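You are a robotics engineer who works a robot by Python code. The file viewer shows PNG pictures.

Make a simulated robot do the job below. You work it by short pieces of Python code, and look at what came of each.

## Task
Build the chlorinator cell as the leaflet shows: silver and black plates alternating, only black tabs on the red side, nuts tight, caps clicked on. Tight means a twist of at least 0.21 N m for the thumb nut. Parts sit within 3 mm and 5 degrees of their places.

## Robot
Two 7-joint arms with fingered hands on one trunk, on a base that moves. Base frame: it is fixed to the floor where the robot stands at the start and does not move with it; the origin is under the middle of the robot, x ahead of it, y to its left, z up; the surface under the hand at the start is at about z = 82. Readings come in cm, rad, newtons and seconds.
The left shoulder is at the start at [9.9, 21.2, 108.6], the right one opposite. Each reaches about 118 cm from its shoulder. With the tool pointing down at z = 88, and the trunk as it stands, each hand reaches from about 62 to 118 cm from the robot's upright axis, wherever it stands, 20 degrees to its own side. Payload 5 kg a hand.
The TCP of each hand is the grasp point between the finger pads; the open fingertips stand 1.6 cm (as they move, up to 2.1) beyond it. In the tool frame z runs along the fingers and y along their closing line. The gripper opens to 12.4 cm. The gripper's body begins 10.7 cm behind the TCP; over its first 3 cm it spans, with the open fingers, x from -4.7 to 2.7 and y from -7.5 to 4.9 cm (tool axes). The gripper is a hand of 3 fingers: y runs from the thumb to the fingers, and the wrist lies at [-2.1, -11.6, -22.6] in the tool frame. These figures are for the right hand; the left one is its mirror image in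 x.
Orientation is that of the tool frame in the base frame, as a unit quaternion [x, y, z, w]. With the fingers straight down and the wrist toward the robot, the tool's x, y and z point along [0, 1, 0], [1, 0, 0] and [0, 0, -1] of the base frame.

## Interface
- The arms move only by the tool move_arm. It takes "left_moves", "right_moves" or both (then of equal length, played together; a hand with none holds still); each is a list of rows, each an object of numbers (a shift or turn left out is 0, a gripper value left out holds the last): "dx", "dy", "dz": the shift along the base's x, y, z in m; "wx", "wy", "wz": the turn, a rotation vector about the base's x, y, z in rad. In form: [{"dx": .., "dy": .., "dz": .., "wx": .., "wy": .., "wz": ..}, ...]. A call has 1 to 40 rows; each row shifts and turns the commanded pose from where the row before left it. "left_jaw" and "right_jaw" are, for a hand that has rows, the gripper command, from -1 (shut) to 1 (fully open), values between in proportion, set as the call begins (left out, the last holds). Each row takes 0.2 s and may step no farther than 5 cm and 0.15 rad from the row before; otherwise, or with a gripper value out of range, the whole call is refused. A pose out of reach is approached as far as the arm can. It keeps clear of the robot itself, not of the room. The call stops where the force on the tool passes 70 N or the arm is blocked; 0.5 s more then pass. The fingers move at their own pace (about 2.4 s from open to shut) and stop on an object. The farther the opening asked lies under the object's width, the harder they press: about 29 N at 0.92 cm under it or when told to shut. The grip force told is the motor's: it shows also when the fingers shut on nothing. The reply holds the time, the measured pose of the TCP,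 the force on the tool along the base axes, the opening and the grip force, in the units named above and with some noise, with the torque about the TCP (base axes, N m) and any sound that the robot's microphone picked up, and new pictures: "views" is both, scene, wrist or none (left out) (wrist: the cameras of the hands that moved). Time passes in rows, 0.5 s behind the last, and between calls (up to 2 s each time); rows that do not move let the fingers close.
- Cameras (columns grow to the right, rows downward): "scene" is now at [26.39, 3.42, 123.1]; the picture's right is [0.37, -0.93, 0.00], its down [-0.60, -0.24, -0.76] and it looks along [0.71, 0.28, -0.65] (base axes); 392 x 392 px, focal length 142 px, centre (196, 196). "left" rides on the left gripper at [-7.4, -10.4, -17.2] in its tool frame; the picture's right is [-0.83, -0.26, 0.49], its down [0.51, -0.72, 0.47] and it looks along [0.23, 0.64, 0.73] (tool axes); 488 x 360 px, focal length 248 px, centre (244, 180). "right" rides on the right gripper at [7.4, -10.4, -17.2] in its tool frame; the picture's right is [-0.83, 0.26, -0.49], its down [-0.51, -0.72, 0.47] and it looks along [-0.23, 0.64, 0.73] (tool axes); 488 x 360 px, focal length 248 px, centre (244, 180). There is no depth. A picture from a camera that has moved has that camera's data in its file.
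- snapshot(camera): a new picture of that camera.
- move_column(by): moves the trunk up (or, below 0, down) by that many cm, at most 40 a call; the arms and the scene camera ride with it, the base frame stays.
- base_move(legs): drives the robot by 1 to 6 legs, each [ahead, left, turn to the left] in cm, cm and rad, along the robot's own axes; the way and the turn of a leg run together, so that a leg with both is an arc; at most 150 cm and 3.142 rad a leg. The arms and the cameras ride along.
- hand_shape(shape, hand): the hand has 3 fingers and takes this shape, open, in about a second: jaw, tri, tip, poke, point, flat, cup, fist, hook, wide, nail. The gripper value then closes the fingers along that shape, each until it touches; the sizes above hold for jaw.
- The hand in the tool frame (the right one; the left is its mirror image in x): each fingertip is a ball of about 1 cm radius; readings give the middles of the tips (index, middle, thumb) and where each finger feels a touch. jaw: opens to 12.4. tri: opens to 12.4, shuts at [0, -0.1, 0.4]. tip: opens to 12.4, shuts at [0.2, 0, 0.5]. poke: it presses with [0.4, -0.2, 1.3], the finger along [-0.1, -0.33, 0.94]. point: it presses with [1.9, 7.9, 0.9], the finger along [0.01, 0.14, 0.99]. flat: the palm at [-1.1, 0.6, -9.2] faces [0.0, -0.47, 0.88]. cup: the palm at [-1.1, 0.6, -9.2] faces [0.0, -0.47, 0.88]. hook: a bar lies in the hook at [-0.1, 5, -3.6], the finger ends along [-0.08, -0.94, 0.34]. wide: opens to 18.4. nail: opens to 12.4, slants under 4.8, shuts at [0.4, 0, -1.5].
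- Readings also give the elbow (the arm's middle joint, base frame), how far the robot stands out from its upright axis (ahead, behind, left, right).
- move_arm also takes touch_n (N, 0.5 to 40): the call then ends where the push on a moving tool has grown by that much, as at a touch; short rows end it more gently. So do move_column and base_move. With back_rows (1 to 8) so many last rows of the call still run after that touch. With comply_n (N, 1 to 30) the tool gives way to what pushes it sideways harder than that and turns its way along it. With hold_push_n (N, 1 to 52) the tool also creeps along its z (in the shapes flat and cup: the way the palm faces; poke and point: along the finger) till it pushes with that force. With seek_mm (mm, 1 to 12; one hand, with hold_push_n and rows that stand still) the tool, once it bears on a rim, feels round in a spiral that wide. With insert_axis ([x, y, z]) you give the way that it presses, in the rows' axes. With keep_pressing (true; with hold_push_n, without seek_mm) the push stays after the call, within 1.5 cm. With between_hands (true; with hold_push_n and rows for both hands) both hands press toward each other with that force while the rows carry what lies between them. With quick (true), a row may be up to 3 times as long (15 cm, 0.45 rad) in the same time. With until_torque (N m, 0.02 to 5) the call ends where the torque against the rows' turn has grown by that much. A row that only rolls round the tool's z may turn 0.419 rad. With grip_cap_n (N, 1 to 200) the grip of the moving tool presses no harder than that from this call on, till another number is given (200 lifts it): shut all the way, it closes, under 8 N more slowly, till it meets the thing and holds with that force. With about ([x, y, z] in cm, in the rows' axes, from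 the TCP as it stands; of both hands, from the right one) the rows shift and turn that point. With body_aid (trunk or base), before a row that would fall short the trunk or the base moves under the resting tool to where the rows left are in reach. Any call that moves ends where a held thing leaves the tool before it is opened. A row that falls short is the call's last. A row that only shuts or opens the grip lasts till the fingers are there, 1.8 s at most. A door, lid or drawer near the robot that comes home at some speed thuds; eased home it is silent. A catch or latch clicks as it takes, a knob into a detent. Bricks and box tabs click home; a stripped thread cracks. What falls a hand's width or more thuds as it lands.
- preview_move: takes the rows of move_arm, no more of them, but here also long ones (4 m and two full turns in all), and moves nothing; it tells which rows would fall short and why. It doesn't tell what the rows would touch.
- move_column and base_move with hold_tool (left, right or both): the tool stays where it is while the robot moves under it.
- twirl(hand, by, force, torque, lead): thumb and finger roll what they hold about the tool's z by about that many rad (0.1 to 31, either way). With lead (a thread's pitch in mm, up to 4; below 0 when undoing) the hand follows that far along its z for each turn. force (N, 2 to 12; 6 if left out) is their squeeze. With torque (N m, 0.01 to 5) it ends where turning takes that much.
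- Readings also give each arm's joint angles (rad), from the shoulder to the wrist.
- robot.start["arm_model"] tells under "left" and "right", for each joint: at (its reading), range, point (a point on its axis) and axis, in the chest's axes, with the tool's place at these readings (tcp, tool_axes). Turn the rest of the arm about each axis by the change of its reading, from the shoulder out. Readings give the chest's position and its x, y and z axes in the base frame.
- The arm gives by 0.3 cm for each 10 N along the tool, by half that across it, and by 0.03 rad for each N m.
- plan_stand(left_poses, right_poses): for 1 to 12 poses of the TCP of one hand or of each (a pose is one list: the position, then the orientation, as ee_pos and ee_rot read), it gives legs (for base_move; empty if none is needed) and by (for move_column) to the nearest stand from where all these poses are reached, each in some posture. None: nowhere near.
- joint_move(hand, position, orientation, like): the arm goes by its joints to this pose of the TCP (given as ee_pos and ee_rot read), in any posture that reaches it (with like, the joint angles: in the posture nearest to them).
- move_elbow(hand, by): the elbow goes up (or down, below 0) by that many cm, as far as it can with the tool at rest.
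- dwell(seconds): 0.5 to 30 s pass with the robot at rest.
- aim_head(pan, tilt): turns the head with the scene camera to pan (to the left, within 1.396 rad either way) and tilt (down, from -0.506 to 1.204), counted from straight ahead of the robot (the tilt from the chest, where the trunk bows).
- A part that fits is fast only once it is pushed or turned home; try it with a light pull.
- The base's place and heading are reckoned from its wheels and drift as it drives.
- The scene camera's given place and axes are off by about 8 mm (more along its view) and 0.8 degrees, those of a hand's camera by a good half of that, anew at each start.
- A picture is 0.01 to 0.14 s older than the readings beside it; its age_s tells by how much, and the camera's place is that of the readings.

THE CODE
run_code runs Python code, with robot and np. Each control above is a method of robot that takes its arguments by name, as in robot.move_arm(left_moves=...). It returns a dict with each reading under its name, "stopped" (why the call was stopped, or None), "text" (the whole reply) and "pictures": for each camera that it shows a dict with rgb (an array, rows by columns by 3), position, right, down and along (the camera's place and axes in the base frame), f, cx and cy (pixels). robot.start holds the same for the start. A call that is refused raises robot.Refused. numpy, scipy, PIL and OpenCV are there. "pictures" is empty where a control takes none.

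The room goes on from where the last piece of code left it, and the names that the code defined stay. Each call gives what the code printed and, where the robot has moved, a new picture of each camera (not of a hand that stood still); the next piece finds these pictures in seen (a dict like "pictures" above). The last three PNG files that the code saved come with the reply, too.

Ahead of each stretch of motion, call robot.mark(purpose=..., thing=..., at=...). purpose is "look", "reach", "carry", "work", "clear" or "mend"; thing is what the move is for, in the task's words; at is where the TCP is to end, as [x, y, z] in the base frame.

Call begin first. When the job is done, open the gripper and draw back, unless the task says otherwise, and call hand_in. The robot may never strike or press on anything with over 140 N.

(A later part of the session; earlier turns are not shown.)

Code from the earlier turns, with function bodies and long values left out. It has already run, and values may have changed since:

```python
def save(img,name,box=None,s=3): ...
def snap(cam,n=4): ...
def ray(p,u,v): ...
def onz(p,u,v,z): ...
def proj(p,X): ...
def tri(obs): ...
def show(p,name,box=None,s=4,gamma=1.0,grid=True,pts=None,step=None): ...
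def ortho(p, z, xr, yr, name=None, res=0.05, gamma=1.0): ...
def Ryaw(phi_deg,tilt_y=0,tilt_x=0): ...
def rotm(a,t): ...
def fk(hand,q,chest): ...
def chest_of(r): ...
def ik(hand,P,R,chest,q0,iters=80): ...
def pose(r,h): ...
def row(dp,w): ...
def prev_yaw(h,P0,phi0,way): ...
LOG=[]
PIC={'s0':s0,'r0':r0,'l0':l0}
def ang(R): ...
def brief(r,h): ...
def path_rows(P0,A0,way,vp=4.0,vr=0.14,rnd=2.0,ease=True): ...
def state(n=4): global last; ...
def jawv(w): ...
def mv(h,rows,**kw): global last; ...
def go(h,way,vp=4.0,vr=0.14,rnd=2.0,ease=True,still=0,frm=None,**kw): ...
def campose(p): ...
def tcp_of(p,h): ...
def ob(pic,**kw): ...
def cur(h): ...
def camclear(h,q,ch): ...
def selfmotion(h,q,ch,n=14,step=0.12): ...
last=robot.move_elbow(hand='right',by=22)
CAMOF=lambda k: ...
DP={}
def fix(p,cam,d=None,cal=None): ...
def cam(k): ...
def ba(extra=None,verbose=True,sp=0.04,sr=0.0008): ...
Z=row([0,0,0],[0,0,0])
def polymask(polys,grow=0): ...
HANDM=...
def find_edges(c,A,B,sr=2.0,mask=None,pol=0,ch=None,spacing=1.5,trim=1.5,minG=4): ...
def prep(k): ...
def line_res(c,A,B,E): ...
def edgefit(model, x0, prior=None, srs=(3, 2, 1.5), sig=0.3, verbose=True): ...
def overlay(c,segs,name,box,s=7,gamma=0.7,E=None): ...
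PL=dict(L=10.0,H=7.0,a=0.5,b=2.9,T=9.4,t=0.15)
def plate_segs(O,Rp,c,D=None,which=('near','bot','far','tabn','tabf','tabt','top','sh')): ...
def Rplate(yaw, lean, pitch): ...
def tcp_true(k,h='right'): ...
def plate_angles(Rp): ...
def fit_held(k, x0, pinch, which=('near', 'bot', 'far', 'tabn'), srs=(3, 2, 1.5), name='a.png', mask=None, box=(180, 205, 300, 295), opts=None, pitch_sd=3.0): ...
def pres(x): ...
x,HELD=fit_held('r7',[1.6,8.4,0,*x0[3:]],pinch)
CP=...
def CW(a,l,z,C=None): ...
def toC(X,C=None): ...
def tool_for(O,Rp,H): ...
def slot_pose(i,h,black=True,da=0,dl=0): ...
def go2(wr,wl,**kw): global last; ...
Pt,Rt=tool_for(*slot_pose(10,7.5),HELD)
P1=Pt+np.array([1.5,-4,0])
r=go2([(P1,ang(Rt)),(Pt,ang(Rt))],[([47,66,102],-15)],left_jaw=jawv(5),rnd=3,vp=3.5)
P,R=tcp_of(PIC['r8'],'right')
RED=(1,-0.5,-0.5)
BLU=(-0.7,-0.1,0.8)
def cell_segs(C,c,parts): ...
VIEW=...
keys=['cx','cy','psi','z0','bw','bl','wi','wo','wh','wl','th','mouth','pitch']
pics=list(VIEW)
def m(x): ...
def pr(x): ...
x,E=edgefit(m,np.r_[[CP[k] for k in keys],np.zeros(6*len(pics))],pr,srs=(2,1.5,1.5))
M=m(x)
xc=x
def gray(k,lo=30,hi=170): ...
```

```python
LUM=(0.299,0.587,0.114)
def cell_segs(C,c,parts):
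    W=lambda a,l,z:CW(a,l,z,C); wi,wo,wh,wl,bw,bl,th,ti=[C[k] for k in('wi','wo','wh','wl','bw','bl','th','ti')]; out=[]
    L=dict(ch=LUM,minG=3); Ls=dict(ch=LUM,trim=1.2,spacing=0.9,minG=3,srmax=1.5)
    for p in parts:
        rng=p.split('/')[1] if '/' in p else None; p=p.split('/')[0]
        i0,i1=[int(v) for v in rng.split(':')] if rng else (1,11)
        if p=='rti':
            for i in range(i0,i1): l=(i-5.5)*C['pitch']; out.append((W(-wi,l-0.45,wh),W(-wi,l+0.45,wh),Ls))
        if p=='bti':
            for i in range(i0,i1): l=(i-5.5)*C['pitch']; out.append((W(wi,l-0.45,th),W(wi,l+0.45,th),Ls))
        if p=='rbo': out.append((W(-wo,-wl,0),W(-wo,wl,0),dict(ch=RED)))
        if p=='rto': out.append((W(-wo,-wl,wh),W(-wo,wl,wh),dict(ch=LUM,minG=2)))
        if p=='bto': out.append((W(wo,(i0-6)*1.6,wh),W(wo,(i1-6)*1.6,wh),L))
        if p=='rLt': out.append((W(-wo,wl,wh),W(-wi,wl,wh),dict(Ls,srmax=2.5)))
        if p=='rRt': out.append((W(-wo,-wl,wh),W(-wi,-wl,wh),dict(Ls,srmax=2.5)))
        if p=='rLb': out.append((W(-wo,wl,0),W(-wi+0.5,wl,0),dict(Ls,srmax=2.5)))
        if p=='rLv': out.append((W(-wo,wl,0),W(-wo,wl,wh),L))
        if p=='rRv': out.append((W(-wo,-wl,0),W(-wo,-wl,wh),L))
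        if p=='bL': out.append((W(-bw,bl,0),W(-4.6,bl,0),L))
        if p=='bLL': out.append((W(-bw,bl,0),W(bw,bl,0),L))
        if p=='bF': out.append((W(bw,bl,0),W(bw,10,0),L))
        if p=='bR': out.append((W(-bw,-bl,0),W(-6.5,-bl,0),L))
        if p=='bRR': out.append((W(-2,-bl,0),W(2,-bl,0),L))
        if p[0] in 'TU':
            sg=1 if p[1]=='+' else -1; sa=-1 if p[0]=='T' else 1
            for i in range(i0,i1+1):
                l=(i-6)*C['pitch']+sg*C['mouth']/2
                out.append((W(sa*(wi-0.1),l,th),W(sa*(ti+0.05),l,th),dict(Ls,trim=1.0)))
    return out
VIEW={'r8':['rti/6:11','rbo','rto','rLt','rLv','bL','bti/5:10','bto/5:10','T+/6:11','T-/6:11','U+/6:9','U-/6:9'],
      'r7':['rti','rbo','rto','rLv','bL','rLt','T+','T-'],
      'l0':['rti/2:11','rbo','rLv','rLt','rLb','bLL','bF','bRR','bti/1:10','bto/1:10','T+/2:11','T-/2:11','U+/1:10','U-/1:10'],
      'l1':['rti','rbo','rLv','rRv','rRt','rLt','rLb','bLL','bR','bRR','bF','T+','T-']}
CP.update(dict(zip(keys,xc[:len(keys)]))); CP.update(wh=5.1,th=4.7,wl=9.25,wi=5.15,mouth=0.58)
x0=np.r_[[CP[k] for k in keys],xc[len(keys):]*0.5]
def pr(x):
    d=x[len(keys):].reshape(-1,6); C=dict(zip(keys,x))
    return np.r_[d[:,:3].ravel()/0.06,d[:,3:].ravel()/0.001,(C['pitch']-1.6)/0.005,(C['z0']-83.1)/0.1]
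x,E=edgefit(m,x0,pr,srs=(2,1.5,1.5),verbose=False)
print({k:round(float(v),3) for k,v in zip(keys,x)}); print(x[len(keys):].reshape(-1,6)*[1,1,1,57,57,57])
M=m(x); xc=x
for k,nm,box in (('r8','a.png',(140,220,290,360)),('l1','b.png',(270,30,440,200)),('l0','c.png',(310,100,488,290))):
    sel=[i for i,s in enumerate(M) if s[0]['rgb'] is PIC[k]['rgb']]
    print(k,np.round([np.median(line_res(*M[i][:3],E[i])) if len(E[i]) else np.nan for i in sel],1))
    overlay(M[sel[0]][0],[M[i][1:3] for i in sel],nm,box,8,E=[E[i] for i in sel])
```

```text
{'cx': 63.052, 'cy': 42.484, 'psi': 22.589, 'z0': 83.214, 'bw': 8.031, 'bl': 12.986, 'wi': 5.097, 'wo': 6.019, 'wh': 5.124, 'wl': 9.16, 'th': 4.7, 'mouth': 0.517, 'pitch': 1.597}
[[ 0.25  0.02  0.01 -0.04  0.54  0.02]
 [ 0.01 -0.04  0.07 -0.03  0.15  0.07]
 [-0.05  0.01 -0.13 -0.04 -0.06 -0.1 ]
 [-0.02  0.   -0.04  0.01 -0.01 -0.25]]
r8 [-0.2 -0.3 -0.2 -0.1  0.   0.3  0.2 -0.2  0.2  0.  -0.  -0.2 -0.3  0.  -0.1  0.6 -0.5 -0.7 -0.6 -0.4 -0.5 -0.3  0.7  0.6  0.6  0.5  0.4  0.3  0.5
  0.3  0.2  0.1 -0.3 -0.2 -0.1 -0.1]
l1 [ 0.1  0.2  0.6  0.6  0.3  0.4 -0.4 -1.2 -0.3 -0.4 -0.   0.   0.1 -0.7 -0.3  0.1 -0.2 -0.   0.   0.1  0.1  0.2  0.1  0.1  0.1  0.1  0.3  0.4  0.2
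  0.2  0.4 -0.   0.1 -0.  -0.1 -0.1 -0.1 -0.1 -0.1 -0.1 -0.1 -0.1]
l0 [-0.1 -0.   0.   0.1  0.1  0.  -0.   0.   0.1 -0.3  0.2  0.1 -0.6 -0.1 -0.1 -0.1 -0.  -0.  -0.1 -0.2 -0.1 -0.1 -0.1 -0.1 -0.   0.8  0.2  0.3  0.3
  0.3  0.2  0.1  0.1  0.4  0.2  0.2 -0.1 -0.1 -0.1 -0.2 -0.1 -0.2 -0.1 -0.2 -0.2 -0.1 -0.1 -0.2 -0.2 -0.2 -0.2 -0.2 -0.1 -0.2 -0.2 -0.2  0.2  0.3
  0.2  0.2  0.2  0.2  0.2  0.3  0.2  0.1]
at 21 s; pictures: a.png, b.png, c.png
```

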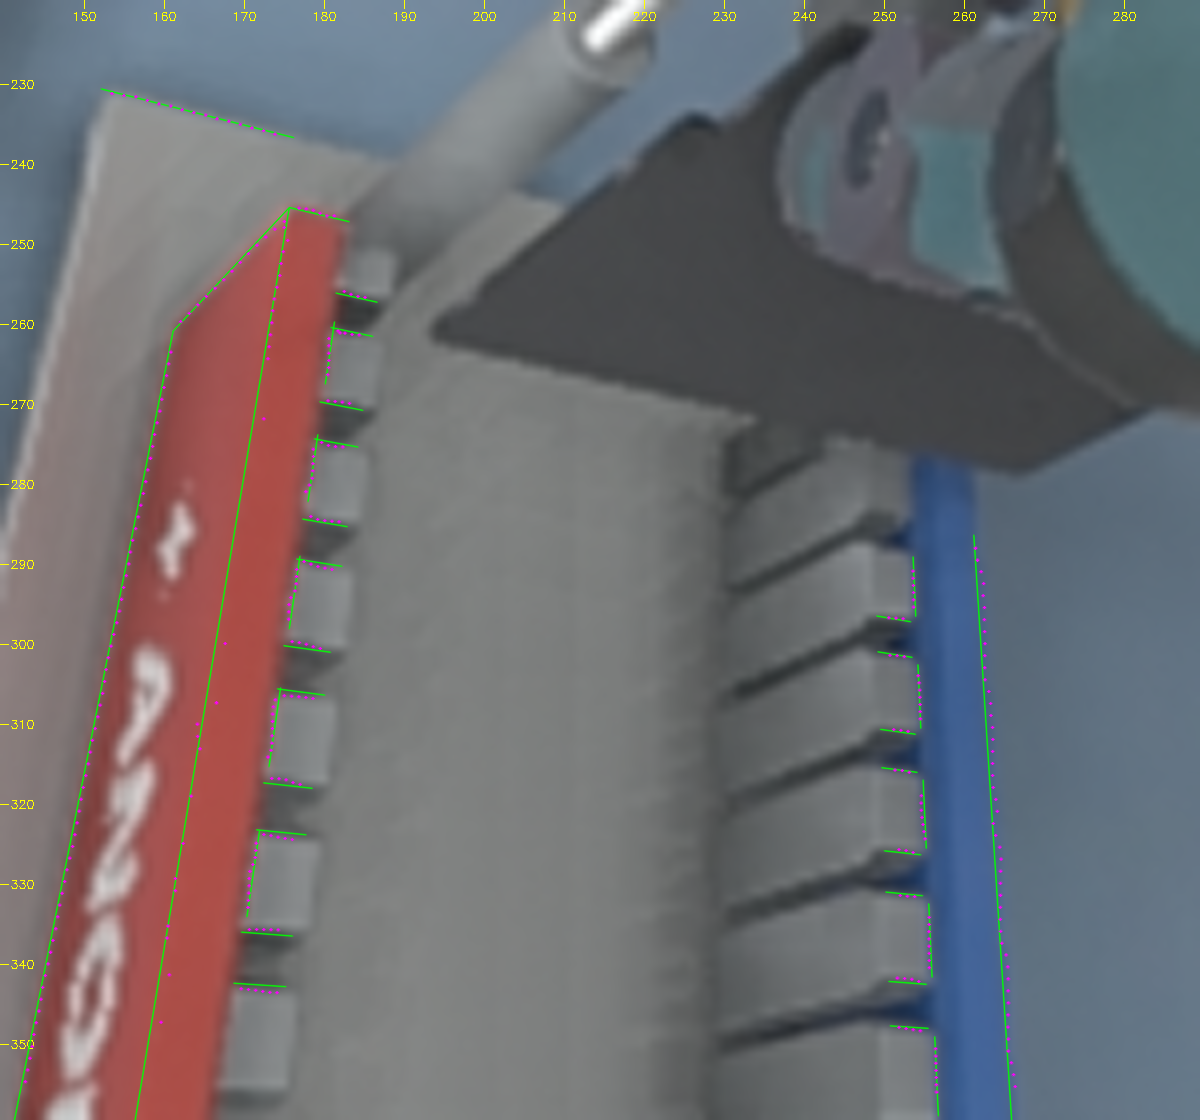

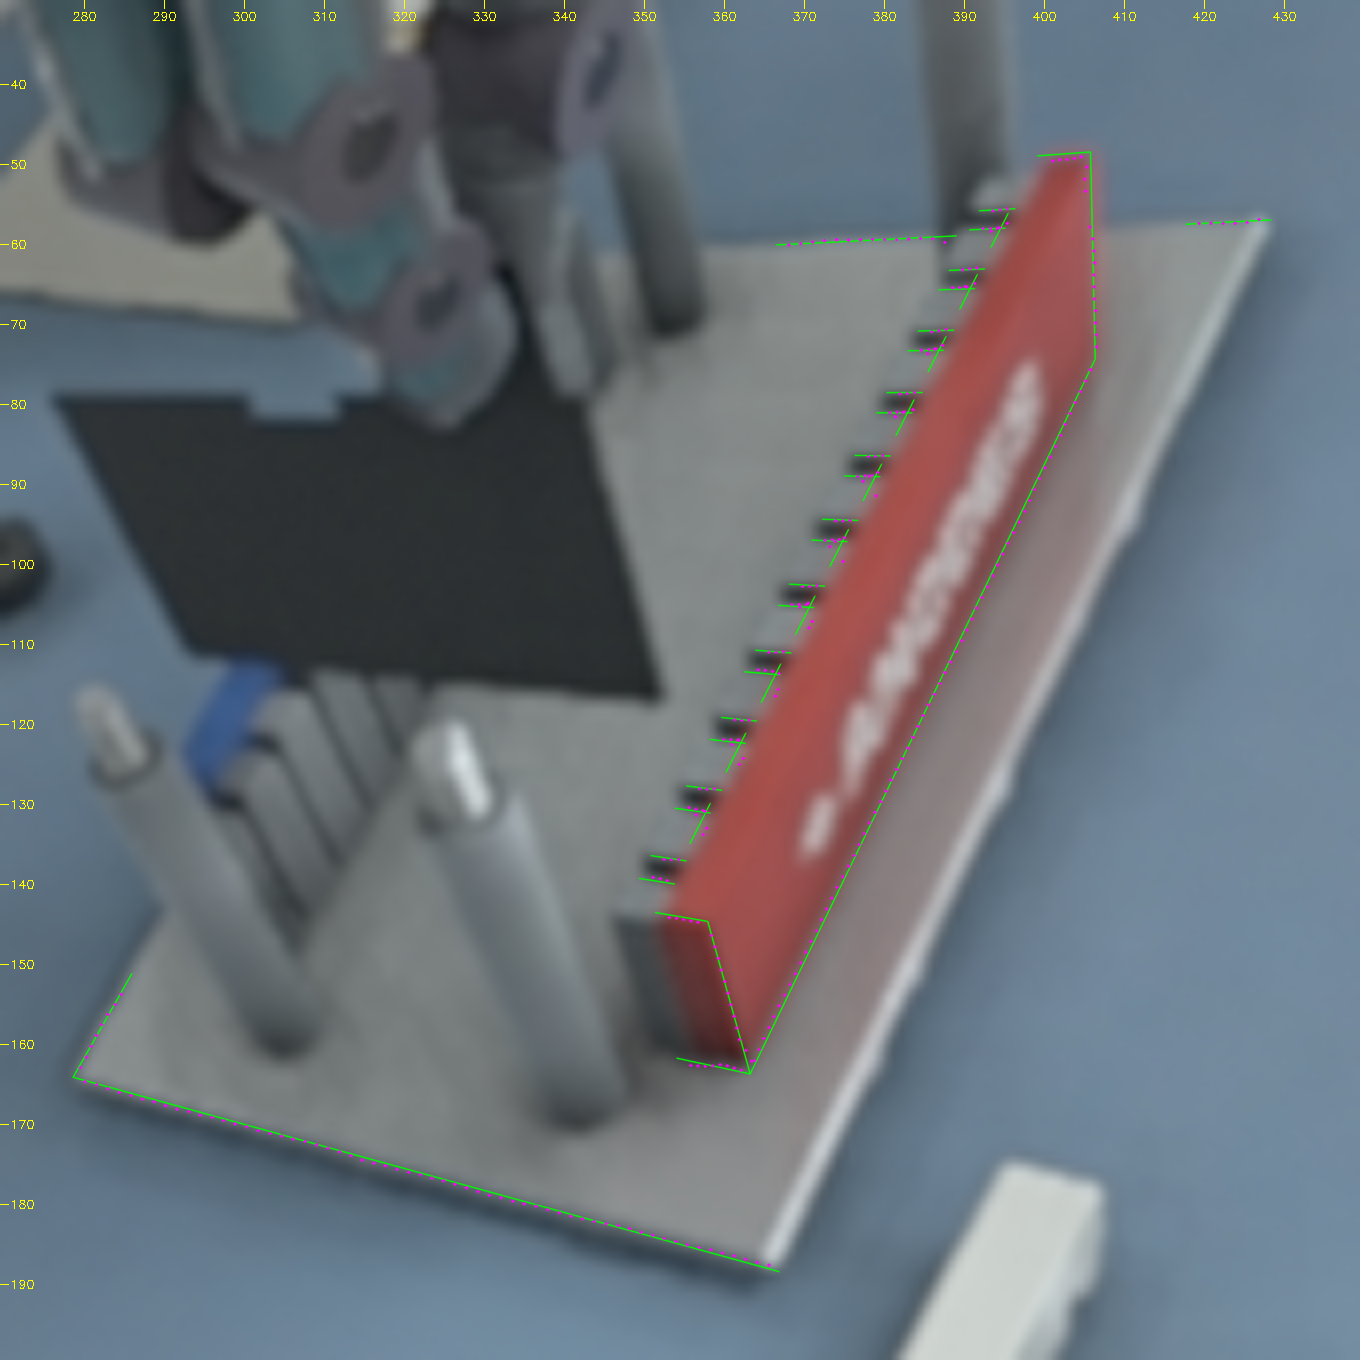

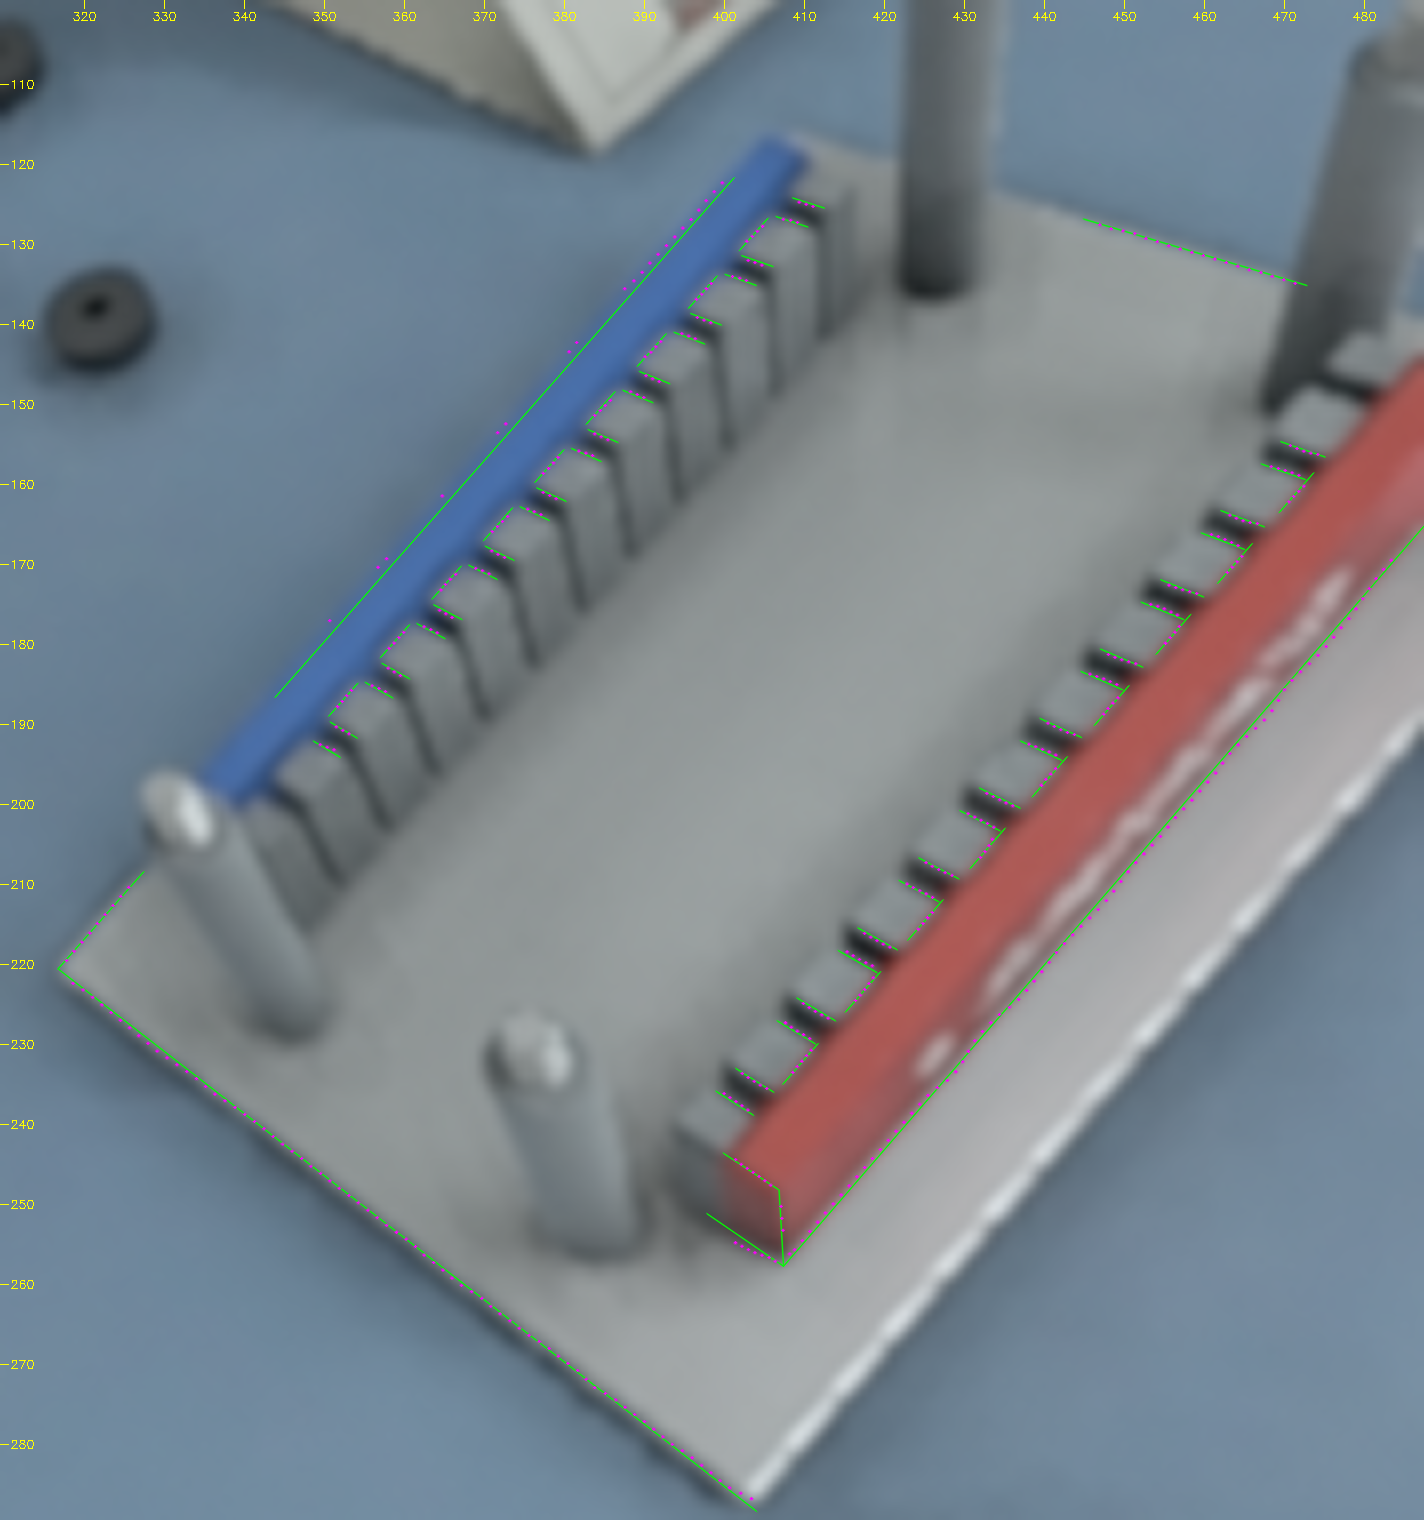

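```python
_cs=cell_segs
def cell_segs(C,c,parts):
    out=[]; W=lambda a,l,z:CW(a,l,z,C); Ls=dict(ch=LUM,trim=1.2,spacing=0.9,minG=3,srmax=1.5)
    for p in parts:
        if p.startswith('rti'):
            i0,i1=[int(v) for v in p.split('/')[1].split(':')] if '/' in p else (1,11)
            for i in range(i0,i1): l=(i-5.5)*C['pitch']; out.append((W(-C['wi'],l-0.45,C['th']),W(-C['wi'],l+0.45,C['th']),Ls))
        elif p[0]=='U':
            out+=_cs(dict(C,mouth=C['mouthU']),c,[p]) if c['f']>0 else []
        else: out+=_cs(C,c,[p])
    return out
CP.update(dict(zip(keys,xc[:len(keys)]))); CP.update(mouthU=0.55,wh=4.95)
keys=['cx','cy','psi','z0','bw','bl','wi','wo','wh','wl','th','mouth','pitch','mouthU']
VIEW['r8']=['rti/6:11','rbo','rLt','rLv','bL','bti/5:10','bto/5:10','T+/6:11','T-/6:11','U+/6:9','U-/6:9']; VIEW['r7']=['rti','rbo','rLv','bL','rLt','T+','T-']
x,E=edgefit(m,np.r_[[CP[k] for k in keys],xc[13:]*0.8],pr,srs=(2,1.5,1.5),verbose=False)
print({k:round(float(v),3) for k,v in zip(keys,x)}); print(x[len(keys):].reshape(-1,6)*[1,1,1,57,57,57])
M=m(x); xc=x
for k in pics:
    sel=[i for i,s in enumerate(M) if s[0]['rgb'] is PIC[k]['rgb']]
    print(k,np.round([np.median(line_res(*M[i][:3],E[i])) if len(E[i]) else np.nan for i in sel],1))
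CP.update({k:float(v) for k,v in zip(keys,x)})
for j,k in enumerate(pics): DP[k]=x[len(keys)+6*j:len(keys)+6*j+6].copy()
def report(O,Rp):
    a=toC(O); b=toC(O+Rp@[PL['L'],0,0]); t=toC(O+Rp@[1.6,PL['T'],0]); an=plate_angles(Rp)
    print('tab-side corner',a,'other corner',b,'tab top',t,'yaw-psi',round(float((an[0]-CP['psi']+90)%180-90),2),'lean',round(an[1],2),'pitch',round(an[2],2))
def fit_plate(views,O,Rp,name=None,srs=(3,2,1.5),dims=False,prior=None,verbose=True):
    cs=[(prep(k),wh,mk) for k,wh,mk in views]
    def m(x):
        Rq=Rplate(*x[3:6]); D=dict(PL,L=x[6],H=x[7]) if dims else PL
        return [(c,A,B,dict(mask=mk,ch=LUM)) for c,wh,mk in cs for A,B in plate_segs(x[:3],Rq,c,D,wh)]
    x0=np.r_[O,plate_angles(Rp)]
    if dims: x0=np.r_[x0,PL['L'],PL['H']]
    x,E=edgefit(m,x0,prior,srs=srs,verbose=verbose)
    O,Rp=x[:3],Rplate(*x[3:6]); M=m(x)
    for (c,wh,mk),nm in zip(cs,('a.png','b.png','c.png')):
        sel=[i for i,s in enumerate(M) if s[0] is c]; q=proj(c,O+Rp@[5,4,0]).astype(int)
        overlay(c,plate_segs(O,Rp,c),nm,(q[0]-70,q[1]-50,q[0]+70,q[1]+50),7,E=[E[i] for i in sel])
    return O,Rp
P,R=tcp_true('r8'); O=P+R@HELD[0]; Rp=R@HELD[1]; report(O,Rp)
O,Rp=fit_plate([('r8',('near','bot','far','tabn'),HANDM),('l1',('near','bot','far','top'),None)],O,Rp,dims=True); report(O,Rp)
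```

```text
{'cx': 63.185, 'cy': 42.549, 'psi': 22.697, 'z0': 83.18, 'bw': 8.031, 'bl': 13.005, 'wi': 5.069, 'wo': 6.047, 'wh': 5.178, 'wl': 9.18, 'th': 4.723, 'mouth': 0.524, 'pitch': 1.599, 'mouthU': 0.503}
[[ 0.03  0.   -0.02  0.01  0.01 -0.  ]
 [-0.03 -0.05  0.04 -0.    0.03  0.07]
 [-0.03  0.03 -0.08 -0.01 -0.09  0.  ]
 [ 0.03  0.    0.01 -0.01  0.04 -0.02]]
r8 [-0.  -0.2 -0.   0.1  0.2  0.1 -0.1 -0.   0.2  0.  -0.1 -0.2  0.1 -0.   0.2 -0.6 -0.4 -0.4 -0.3 -0.5 -0.2  0.7  0.7  0.6  0.5  0.4  0.2  0.5  0.4
  0.3  0.3 -0.4 -0.3 -0.1 -0.1]
r7 [-0.  -0.2 -0.2  0.   0.3 -0.3 -0.2  0.   0.3 -0.2 -0.   0.1 -0.   0.4 -0.3 -0.1 -0.1 -0.  -0.   0.1 -0.1 -0.2 -0.2 -0.1 -0.1  0.2  0.   0.  -0.1
 -0.  -0.   0.   0.2  0.   0.1  0.1]
l0 [-0.  -0.   0.1  0.1  0.1 -0.  -0.   0.1  0.1 -0.4  0.3  0.1 -0.7 -0.1 -0.  -0.  -0.  -0.  -0.1 -0.2 -0.1 -0.1 -0.1 -0.1 -0.   0.7  0.2  0.3  0.3
  0.3  0.2  0.1  0.1  0.4  0.2  0.3 -0.1 -0.2 -0.2 -0.2 -0.2 -0.2 -0.1 -0.2 -0.3 -0.1 -0.1 -0.1 -0.2 -0.2 -0.2 -0.2 -0.1 -0.1 -0.2 -0.2  0.2  0.2
  0.1  0.2  0.1  0.1  0.1  0.2  0.1  0. ]
l1 [-0.4 -0.2 -0.2 -0.  -0.2 -0.3 -0.3 -0.3 -0.   0.   0.3 -0.1 -0.3 -0.8 -0.3  0.2 -0.2  0.1  0.   0.   0.1  0.2  0.2  0.1  0.1  0.2  0.3  0.4  0.3
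  0.3  0.4 -0.   0.1 -0.  -0.1 -0.1 -0.1 -0.1 -0.1 -0.1 -0.1 -0.2]
tab-side corner [-4.75  6.69  7.51] other corner [5.2  6.59 7.5 ] tab top [-3.13  6.65 16.99] yaw-psi -0.59 lean 0.15 pitch -0.08
fit [56.23 46.85 90.86 21.93 -0.63 -0.62  9.89  6.96] sd [0.02 0.02 0.03 0.11 0.17 0.22 0.02 0.04]
   edges [(28, -0.31, 0.3), (40, 0.13, 0.17), (10, -0.01, 0.03), (12, 0.1, 0.29), (25, -0.12, 0.17), (36, 0.12, 0.23), (23, -0.1, 0.13), (13, -0.01, 0.02)]
tab-side corner [-4.76  6.65  7.68] other corner [5.19 6.52 7.58] tab top [-3.05  6.73 17.14] yaw-psi -0.77 lean -0.63 pitch -0.62
at 21 s; pictures: a.png, b.png
```

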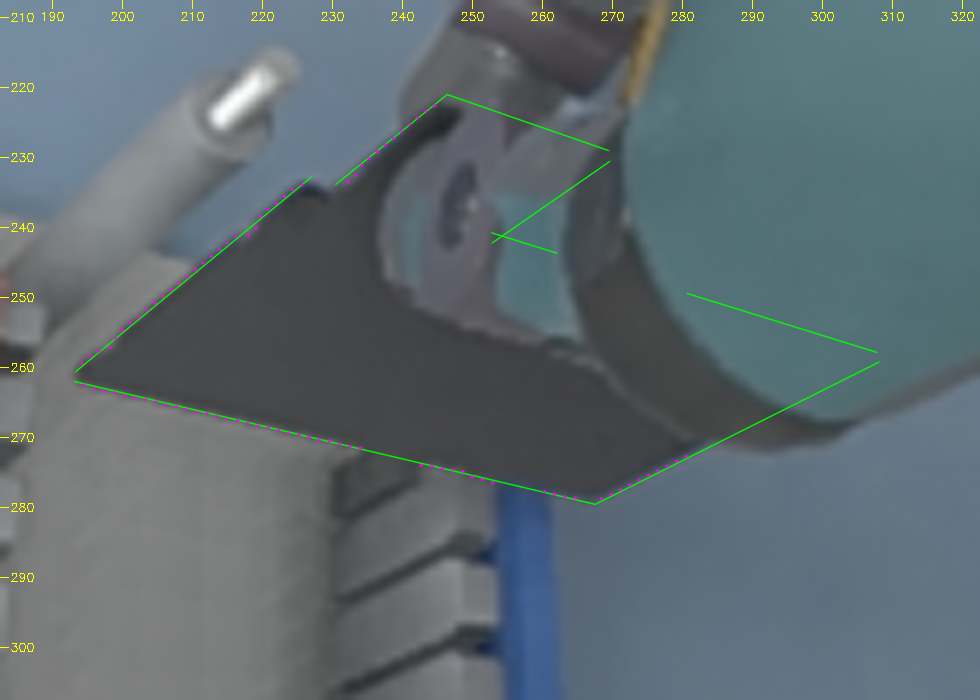

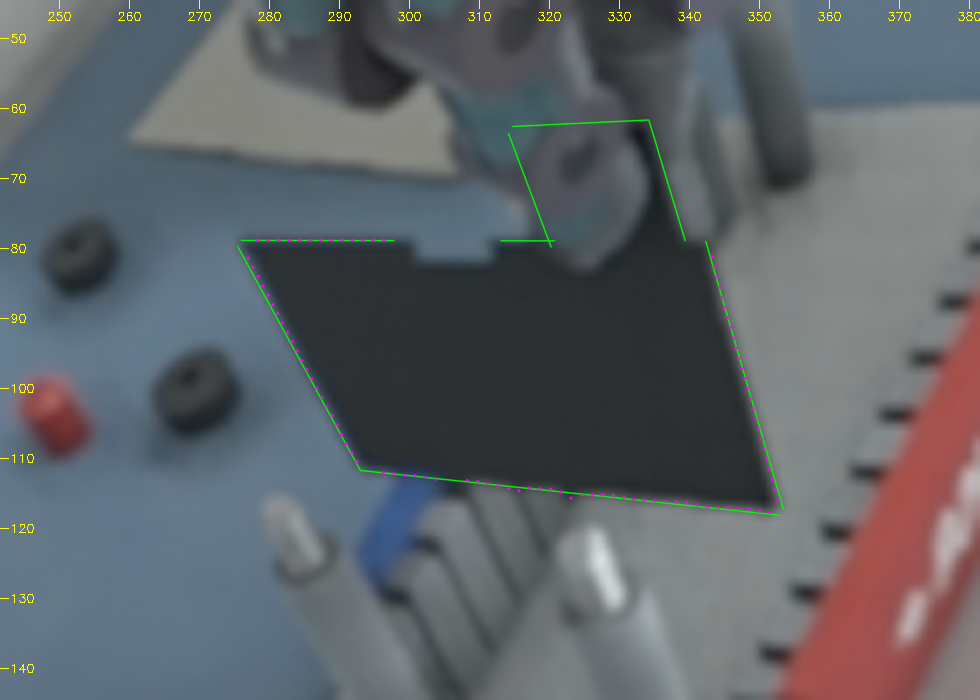

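```python
PL.update(L=9.9,H=6.96)
def held_from(k,O,Rp,h='right'):
    P,R=tcp_true(k,h); return (R.T@(O-P),R.T@Rp)
HELD=held_from('r8',O,Rp); print(HELD)
Pt,Rt=tool_for(*slot_pose(10,5.6),HELD); print(Pt,ang(Rt))
r=go('right',[(Pt,ang(Rt))],frm=tcp_true('r8'),vp=1.0,still=1)
NP=[8,1]
def pics_now(left=True,n=4):
    NP[0]+=1; kr=f'r{NP[0]}'; PIC[kr]=snap('right',n); kl=None
    if left: NP[1]+=1; kl=f'l{NP[1]}'; PIC[kl]=snap('left',n)
    return kr,kl
def refine(k,parts,mask=None,verbose=True,sp=0.08,sr_=0.0012):
    prep(k)
    def m(x):
        c=fix(PIC[k],CAMOF(k),x); return [(c,A,B,dict(o,mask=mask)) for A,B,o in cell_segs(CP,c,parts)]
    x,E=edgefit(m,np.zeros(6),lambda x:np.r_[x[:3]/sp,x[3:]/sr_],srs=(2,1.5),verbose=False); DP[k]=x
    rs=np.array([np.median(line_res(*s[:3],e)) for s,e in zip(m(x),E) if len(e)])
    print(k,'dp',x*[1,1,1,57,57,57],'n',len(rs),'rms',round(float(np.sqrt((rs**2).mean())),2))
kr,kl=pics_now()
refine(kr,['rti/5:11','rbo','rLt','rLv','bL','bti/4:9','bto/4:9','T+/5:9','T-/5:9','U+/5:9','U-/5:9'],HANDM); refine(kl,VIEW['l1'])
P,R=tcp_true(kr); O=P+R@HELD[0]; Rp=R@HELD[1]; report(O,Rp)
O,Rp=fit_plate([(kr,('near','bot','far','tabn'),HANDM),(kl,('near','bot','far','top'),None)],O,Rp,srs=(2,1.5)); report(O,Rp)
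```

```text
(array([ 1.92, -1.47,  8.46]), array([[-0.97, -0.04, -0.24],
       [ 0.23,  0.15, -0.96],
       [ 0.08, -0.99, -0.14]]))
[57.68 46.93 97.44] [98.68 -2.28 -8.83]
t=22.6 right P=[57.74 47.05 97.4 ] ang=[98.69 -2.26 -8.46] F=[-0.4 -0.1 -0.2] T=[ 0.01  0.   -0.02] open=0.0 grip=28.8 stop=None
   > right joints allow a turn about the tool's z of: [1.222, -1.047]
r9 dp [-0.09 -0.04  0.11 -0.01  0.36  0.12] n 33 rms 0.34
l2 dp [ 0.06  0.02  0.   -0.05  0.1  -0.01] n 42 rms 0.24
tab-side corner [-4.85  6.32  5.59] other corner [5.05 6.34 5.54] tab top [-3.2   6.32 15.06] yaw-psi 0.11 lean -0.03 pitch -0.3
fit [56.26 46.51 88.74 22.77 -0.03 -0.37] sd [0.02 0.02 0.03 0.11 0.16 0.19]
   edges [(28, -0.19, 0.07), (44, 0.03, 0.22), (10, -0.04, 0.22), (12, 0.16, 0.17), (23, -0.14, 0.18), (34, 0.15, 0.28), (21, 0.03, 0.15), (13, -0.06, 0.06)]
tab-side corner [-4.87  6.33  5.56] other corner [5.03 6.34 5.5 ] tab top [-3.2   6.33 15.03] yaw-psi 0.07 lean -0.03 pitch -0.37
at 23 s; pictures: scene, right, a.png, b.png
```

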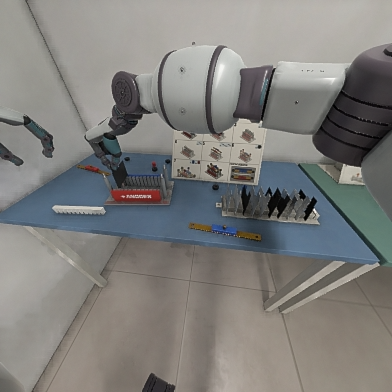

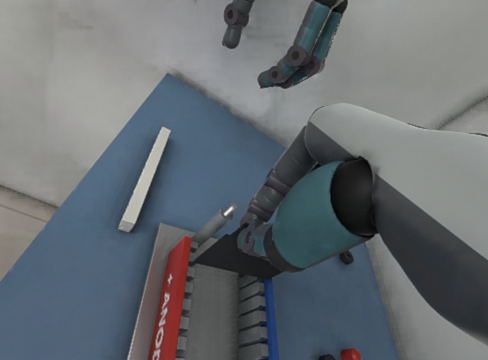

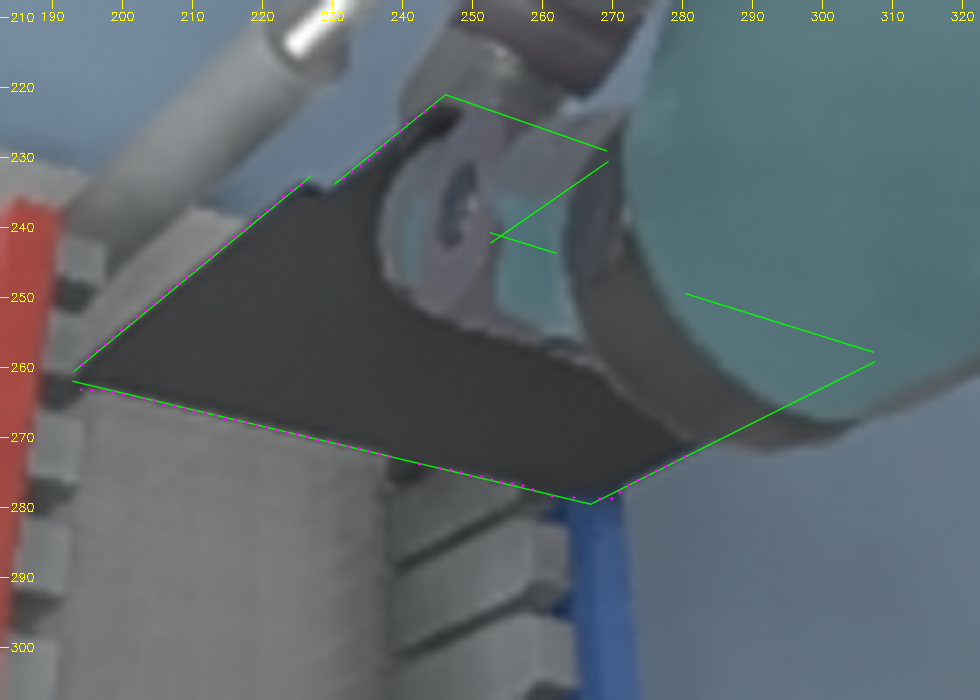

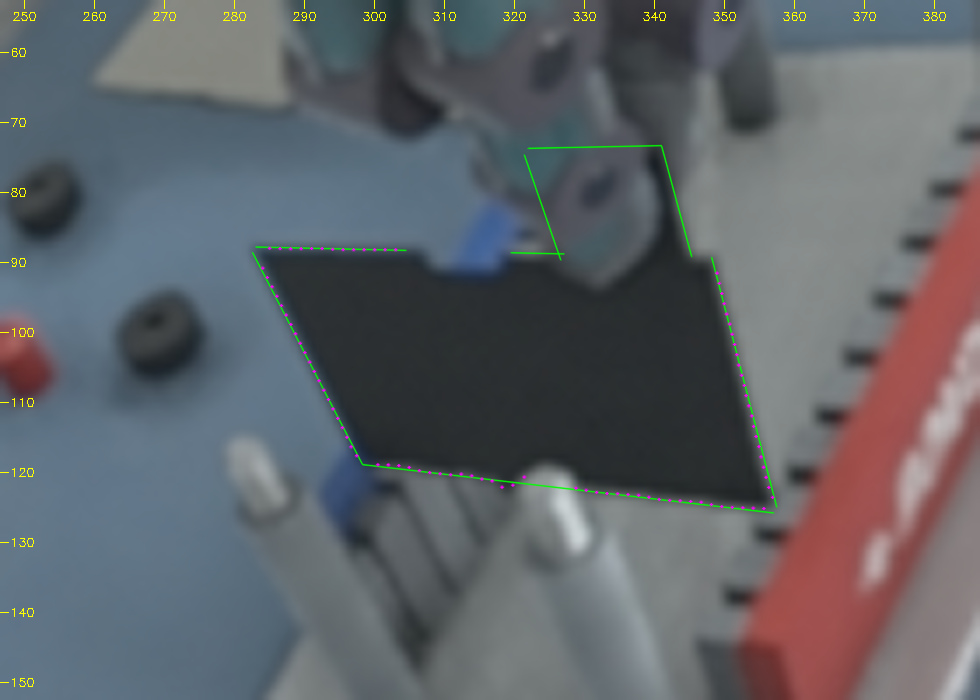

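```python
def plate_check(i,black=True,left=True,rw=('near','far','tabn'),lw=('near','far','top'),H=None,rparts=None,lparts=None):
    global O,Rp,kr,kl
    kr,kl=pics_now(left)
    lo=max(1,i-5); hi=i-1
    refine(kr,rparts or [f'rti/{lo}:11','rbo','rLt','rLv','bL',f'bti/{lo}:{hi}',f'bto/{lo}:{hi}',f'T+/{lo}:{hi}',f'T-/{lo}:{hi}',f'U+/{lo}:{hi}',f'U-/{lo}:{hi}'],HANDM)
    v=[(kr,rw,HANDM)]
    if left: refine(kl,lparts or VIEW['l1']); v.append((kl,lw,None))
    H=H or HELD; P,R=tcp_true(kr); O=P+R@H[0]; Rp=R@H[1]; report(O,Rp)
    x0=np.r_[O,plate_angles(Rp)]
    O,Rp=fit_plate(v,O,Rp,srs=(2.5,1.5),prior=lambda x:np.r_[(x[:3]-x0[:3])/0.15,(x[3:6]-x0[3:])/1.5]); report(O,Rp)
Pt,Rt=tool_for(*slot_pose(10,3.4),HELD); P,R=tcp_true(kr); print(Pt-P)
r=go('right',[(Pt,ang(R))],frm=(P,R),vp=0.45,still=1,touch_n=3)
plate_check(10)
```

```text
[-0.17  0.01 -2.18]
t=24.2 right P=[57.56 46.95 95.2 ] ang=[98.79 -2.49 -8.44] F=[ 0.  -0.3 -0.8] T=[-0.02  0.    0.02] open=0.0 grip=29.2 stop=None
   > right joints allow a turn about the tool's z of: [1.222, -1.047]
r10 dp [-0.09 -0.08  0.03 -0.06  0.06  0.03] n 34 rms 0.4
l3 dp [ 0.04  0.03 -0.03 -0.08  0.07 -0.  ] n 41 rms 0.25
tab-side corner [-5.09  6.42  3.43] other corner [4.81 6.41 3.41] tab top [-3.47  6.44 12.9 ] yaw-psi -0.06 lean -0.16 pitch -0.1
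fit [56.08 46.6  86.49 22.13  0.17  0.5 ] sd [0.02 0.03 0.06 0.16 0.32 0.28]
   edges [(25, -0.05, 0.34), (5, 0.11, 0.7), (12, 0.04, 0.11), (19, 0.01, 0.12), (16, 0.02, 0.22), (13, -0.05, 0.15)]
tab-side corner [-5.    6.48  3.31] other corner [4.9  6.38 3.39] tab top [-3.48  6.44 12.8 ] yaw-psi -0.57 lean 0.17 pitch 0.5
at 24 s; pictures: scene, right, a.png, b.png
```

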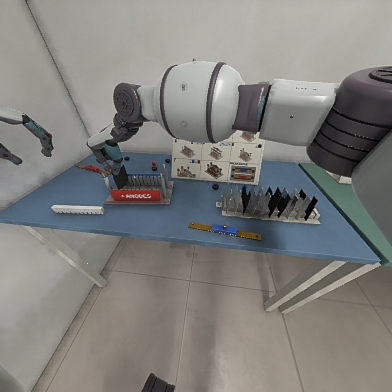

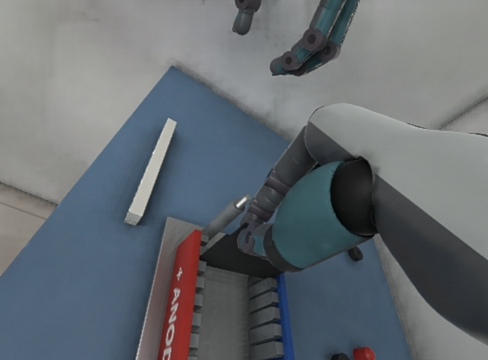

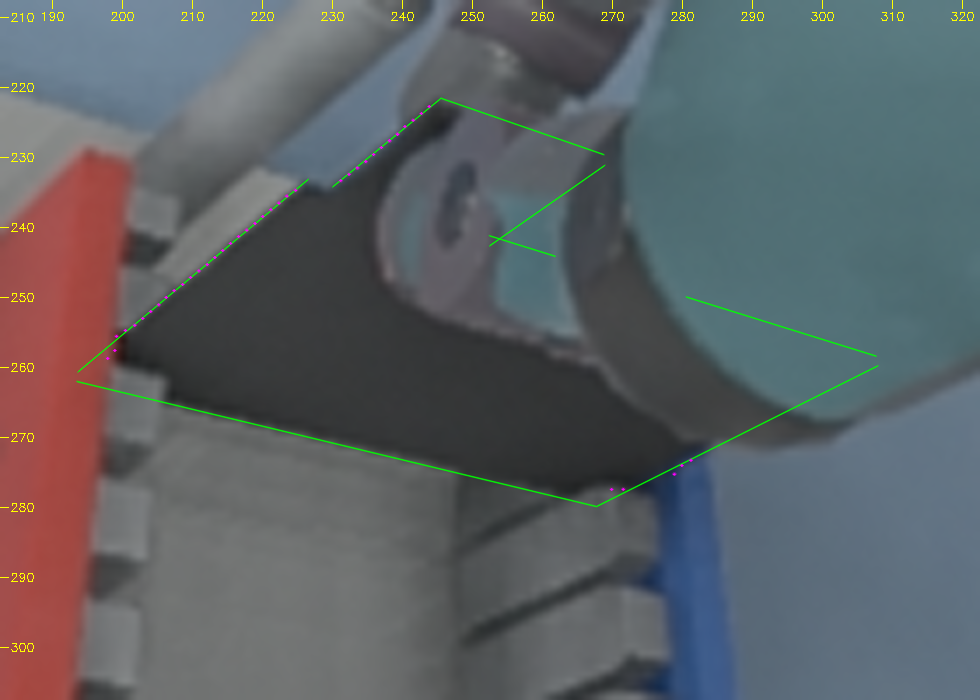

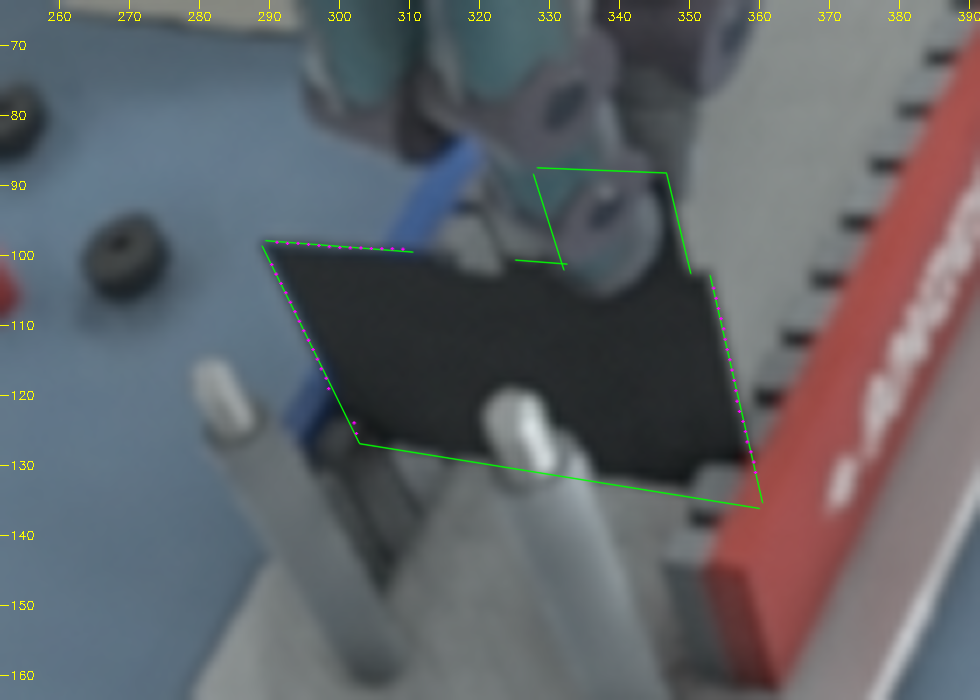

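```python
Pt,Rt=tool_for(*slot_pose(10,-0.15),HELD); P,R=tcp_true(kr); print(Pt-P)
r=go('right',[(Pt+[0,0,0.8],ang(R))],frm=(P,R),vp=0.5,touch_n=3,ease=False) 
if not r['stopped']:
    r=mv('right',[row([0,0,-0.2],[0,0,0])]*4,touch_n=2.5)
plate_check(10)
show(PIC[kl],'c.png',(270,30,400,180),8,0.7)
```

```text
[ 0.13  0.01 -3.57]
t=25.9 right P=[57.67 46.87 92.56] ang=[98.79 -2.49 -8.44] F=[ 0.5  0.7 -0.5] T=[0.03 0.02 0.02] open=0.0 grip=29.0 stop=None
   > right joints allow a turn about the tool's z of: [1.92, -1.047]
t=27.2 right P=[57.83 46.95 92.07] ang=[98.68 -2.37 -8.45] F=[ 0.5 -0.8  0.7] T=[0.05 0.05 0.  ] open=0.0 grip=28.6 stop=stopped in row 4 (right hand): the force on the tool changed by as much as was asked; the commanded pose now lies on the row's line, as far along as the tool got
   > right joints allow a turn about the tool's z of: [1.92, -1.047]
   > stopped in row 4 (right hand): the force on the tool changed by as much as was asked; the commanded pose now lies on the row's line, as far along as the tool got
r11 dp [-0.04 -0.02  0.09 -0.03  0.37  0.14] n 35 rms 0.41
l4 dp [ 0.05  0.   -0.02 -0.05  0.08  0.  ] n 42 rms 0.31
tab-side corner [-5.02  6.3   0.27] other corner [4.88 6.33 0.22] tab top [-3.38  6.32  9.74] yaw-psi 0.15 lean -0.09 pitch -0.26
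fit [56.03 46.3  83.61 22.15 -1.77 -1.98] sd [0.04 0.08 0.14 0.28 0.72 0.65]
   edges [(17, -0.13, 0.43), (1, -0.3, 0.0), (11, 0.11, 0.16), (9, -0.02, 0.27), (14, 0.13, 0.73), (12, 0.05, 0.18)]
tab-side corner [-5.15  6.23  0.43] other corner [4.74 6.12 0.09] tab top [-3.23  6.5   9.84] yaw-psi -0.55 lean -1.77 pitch -1.98
at 27 s; pictures: scene, right, a.png, b.png, c.png
```

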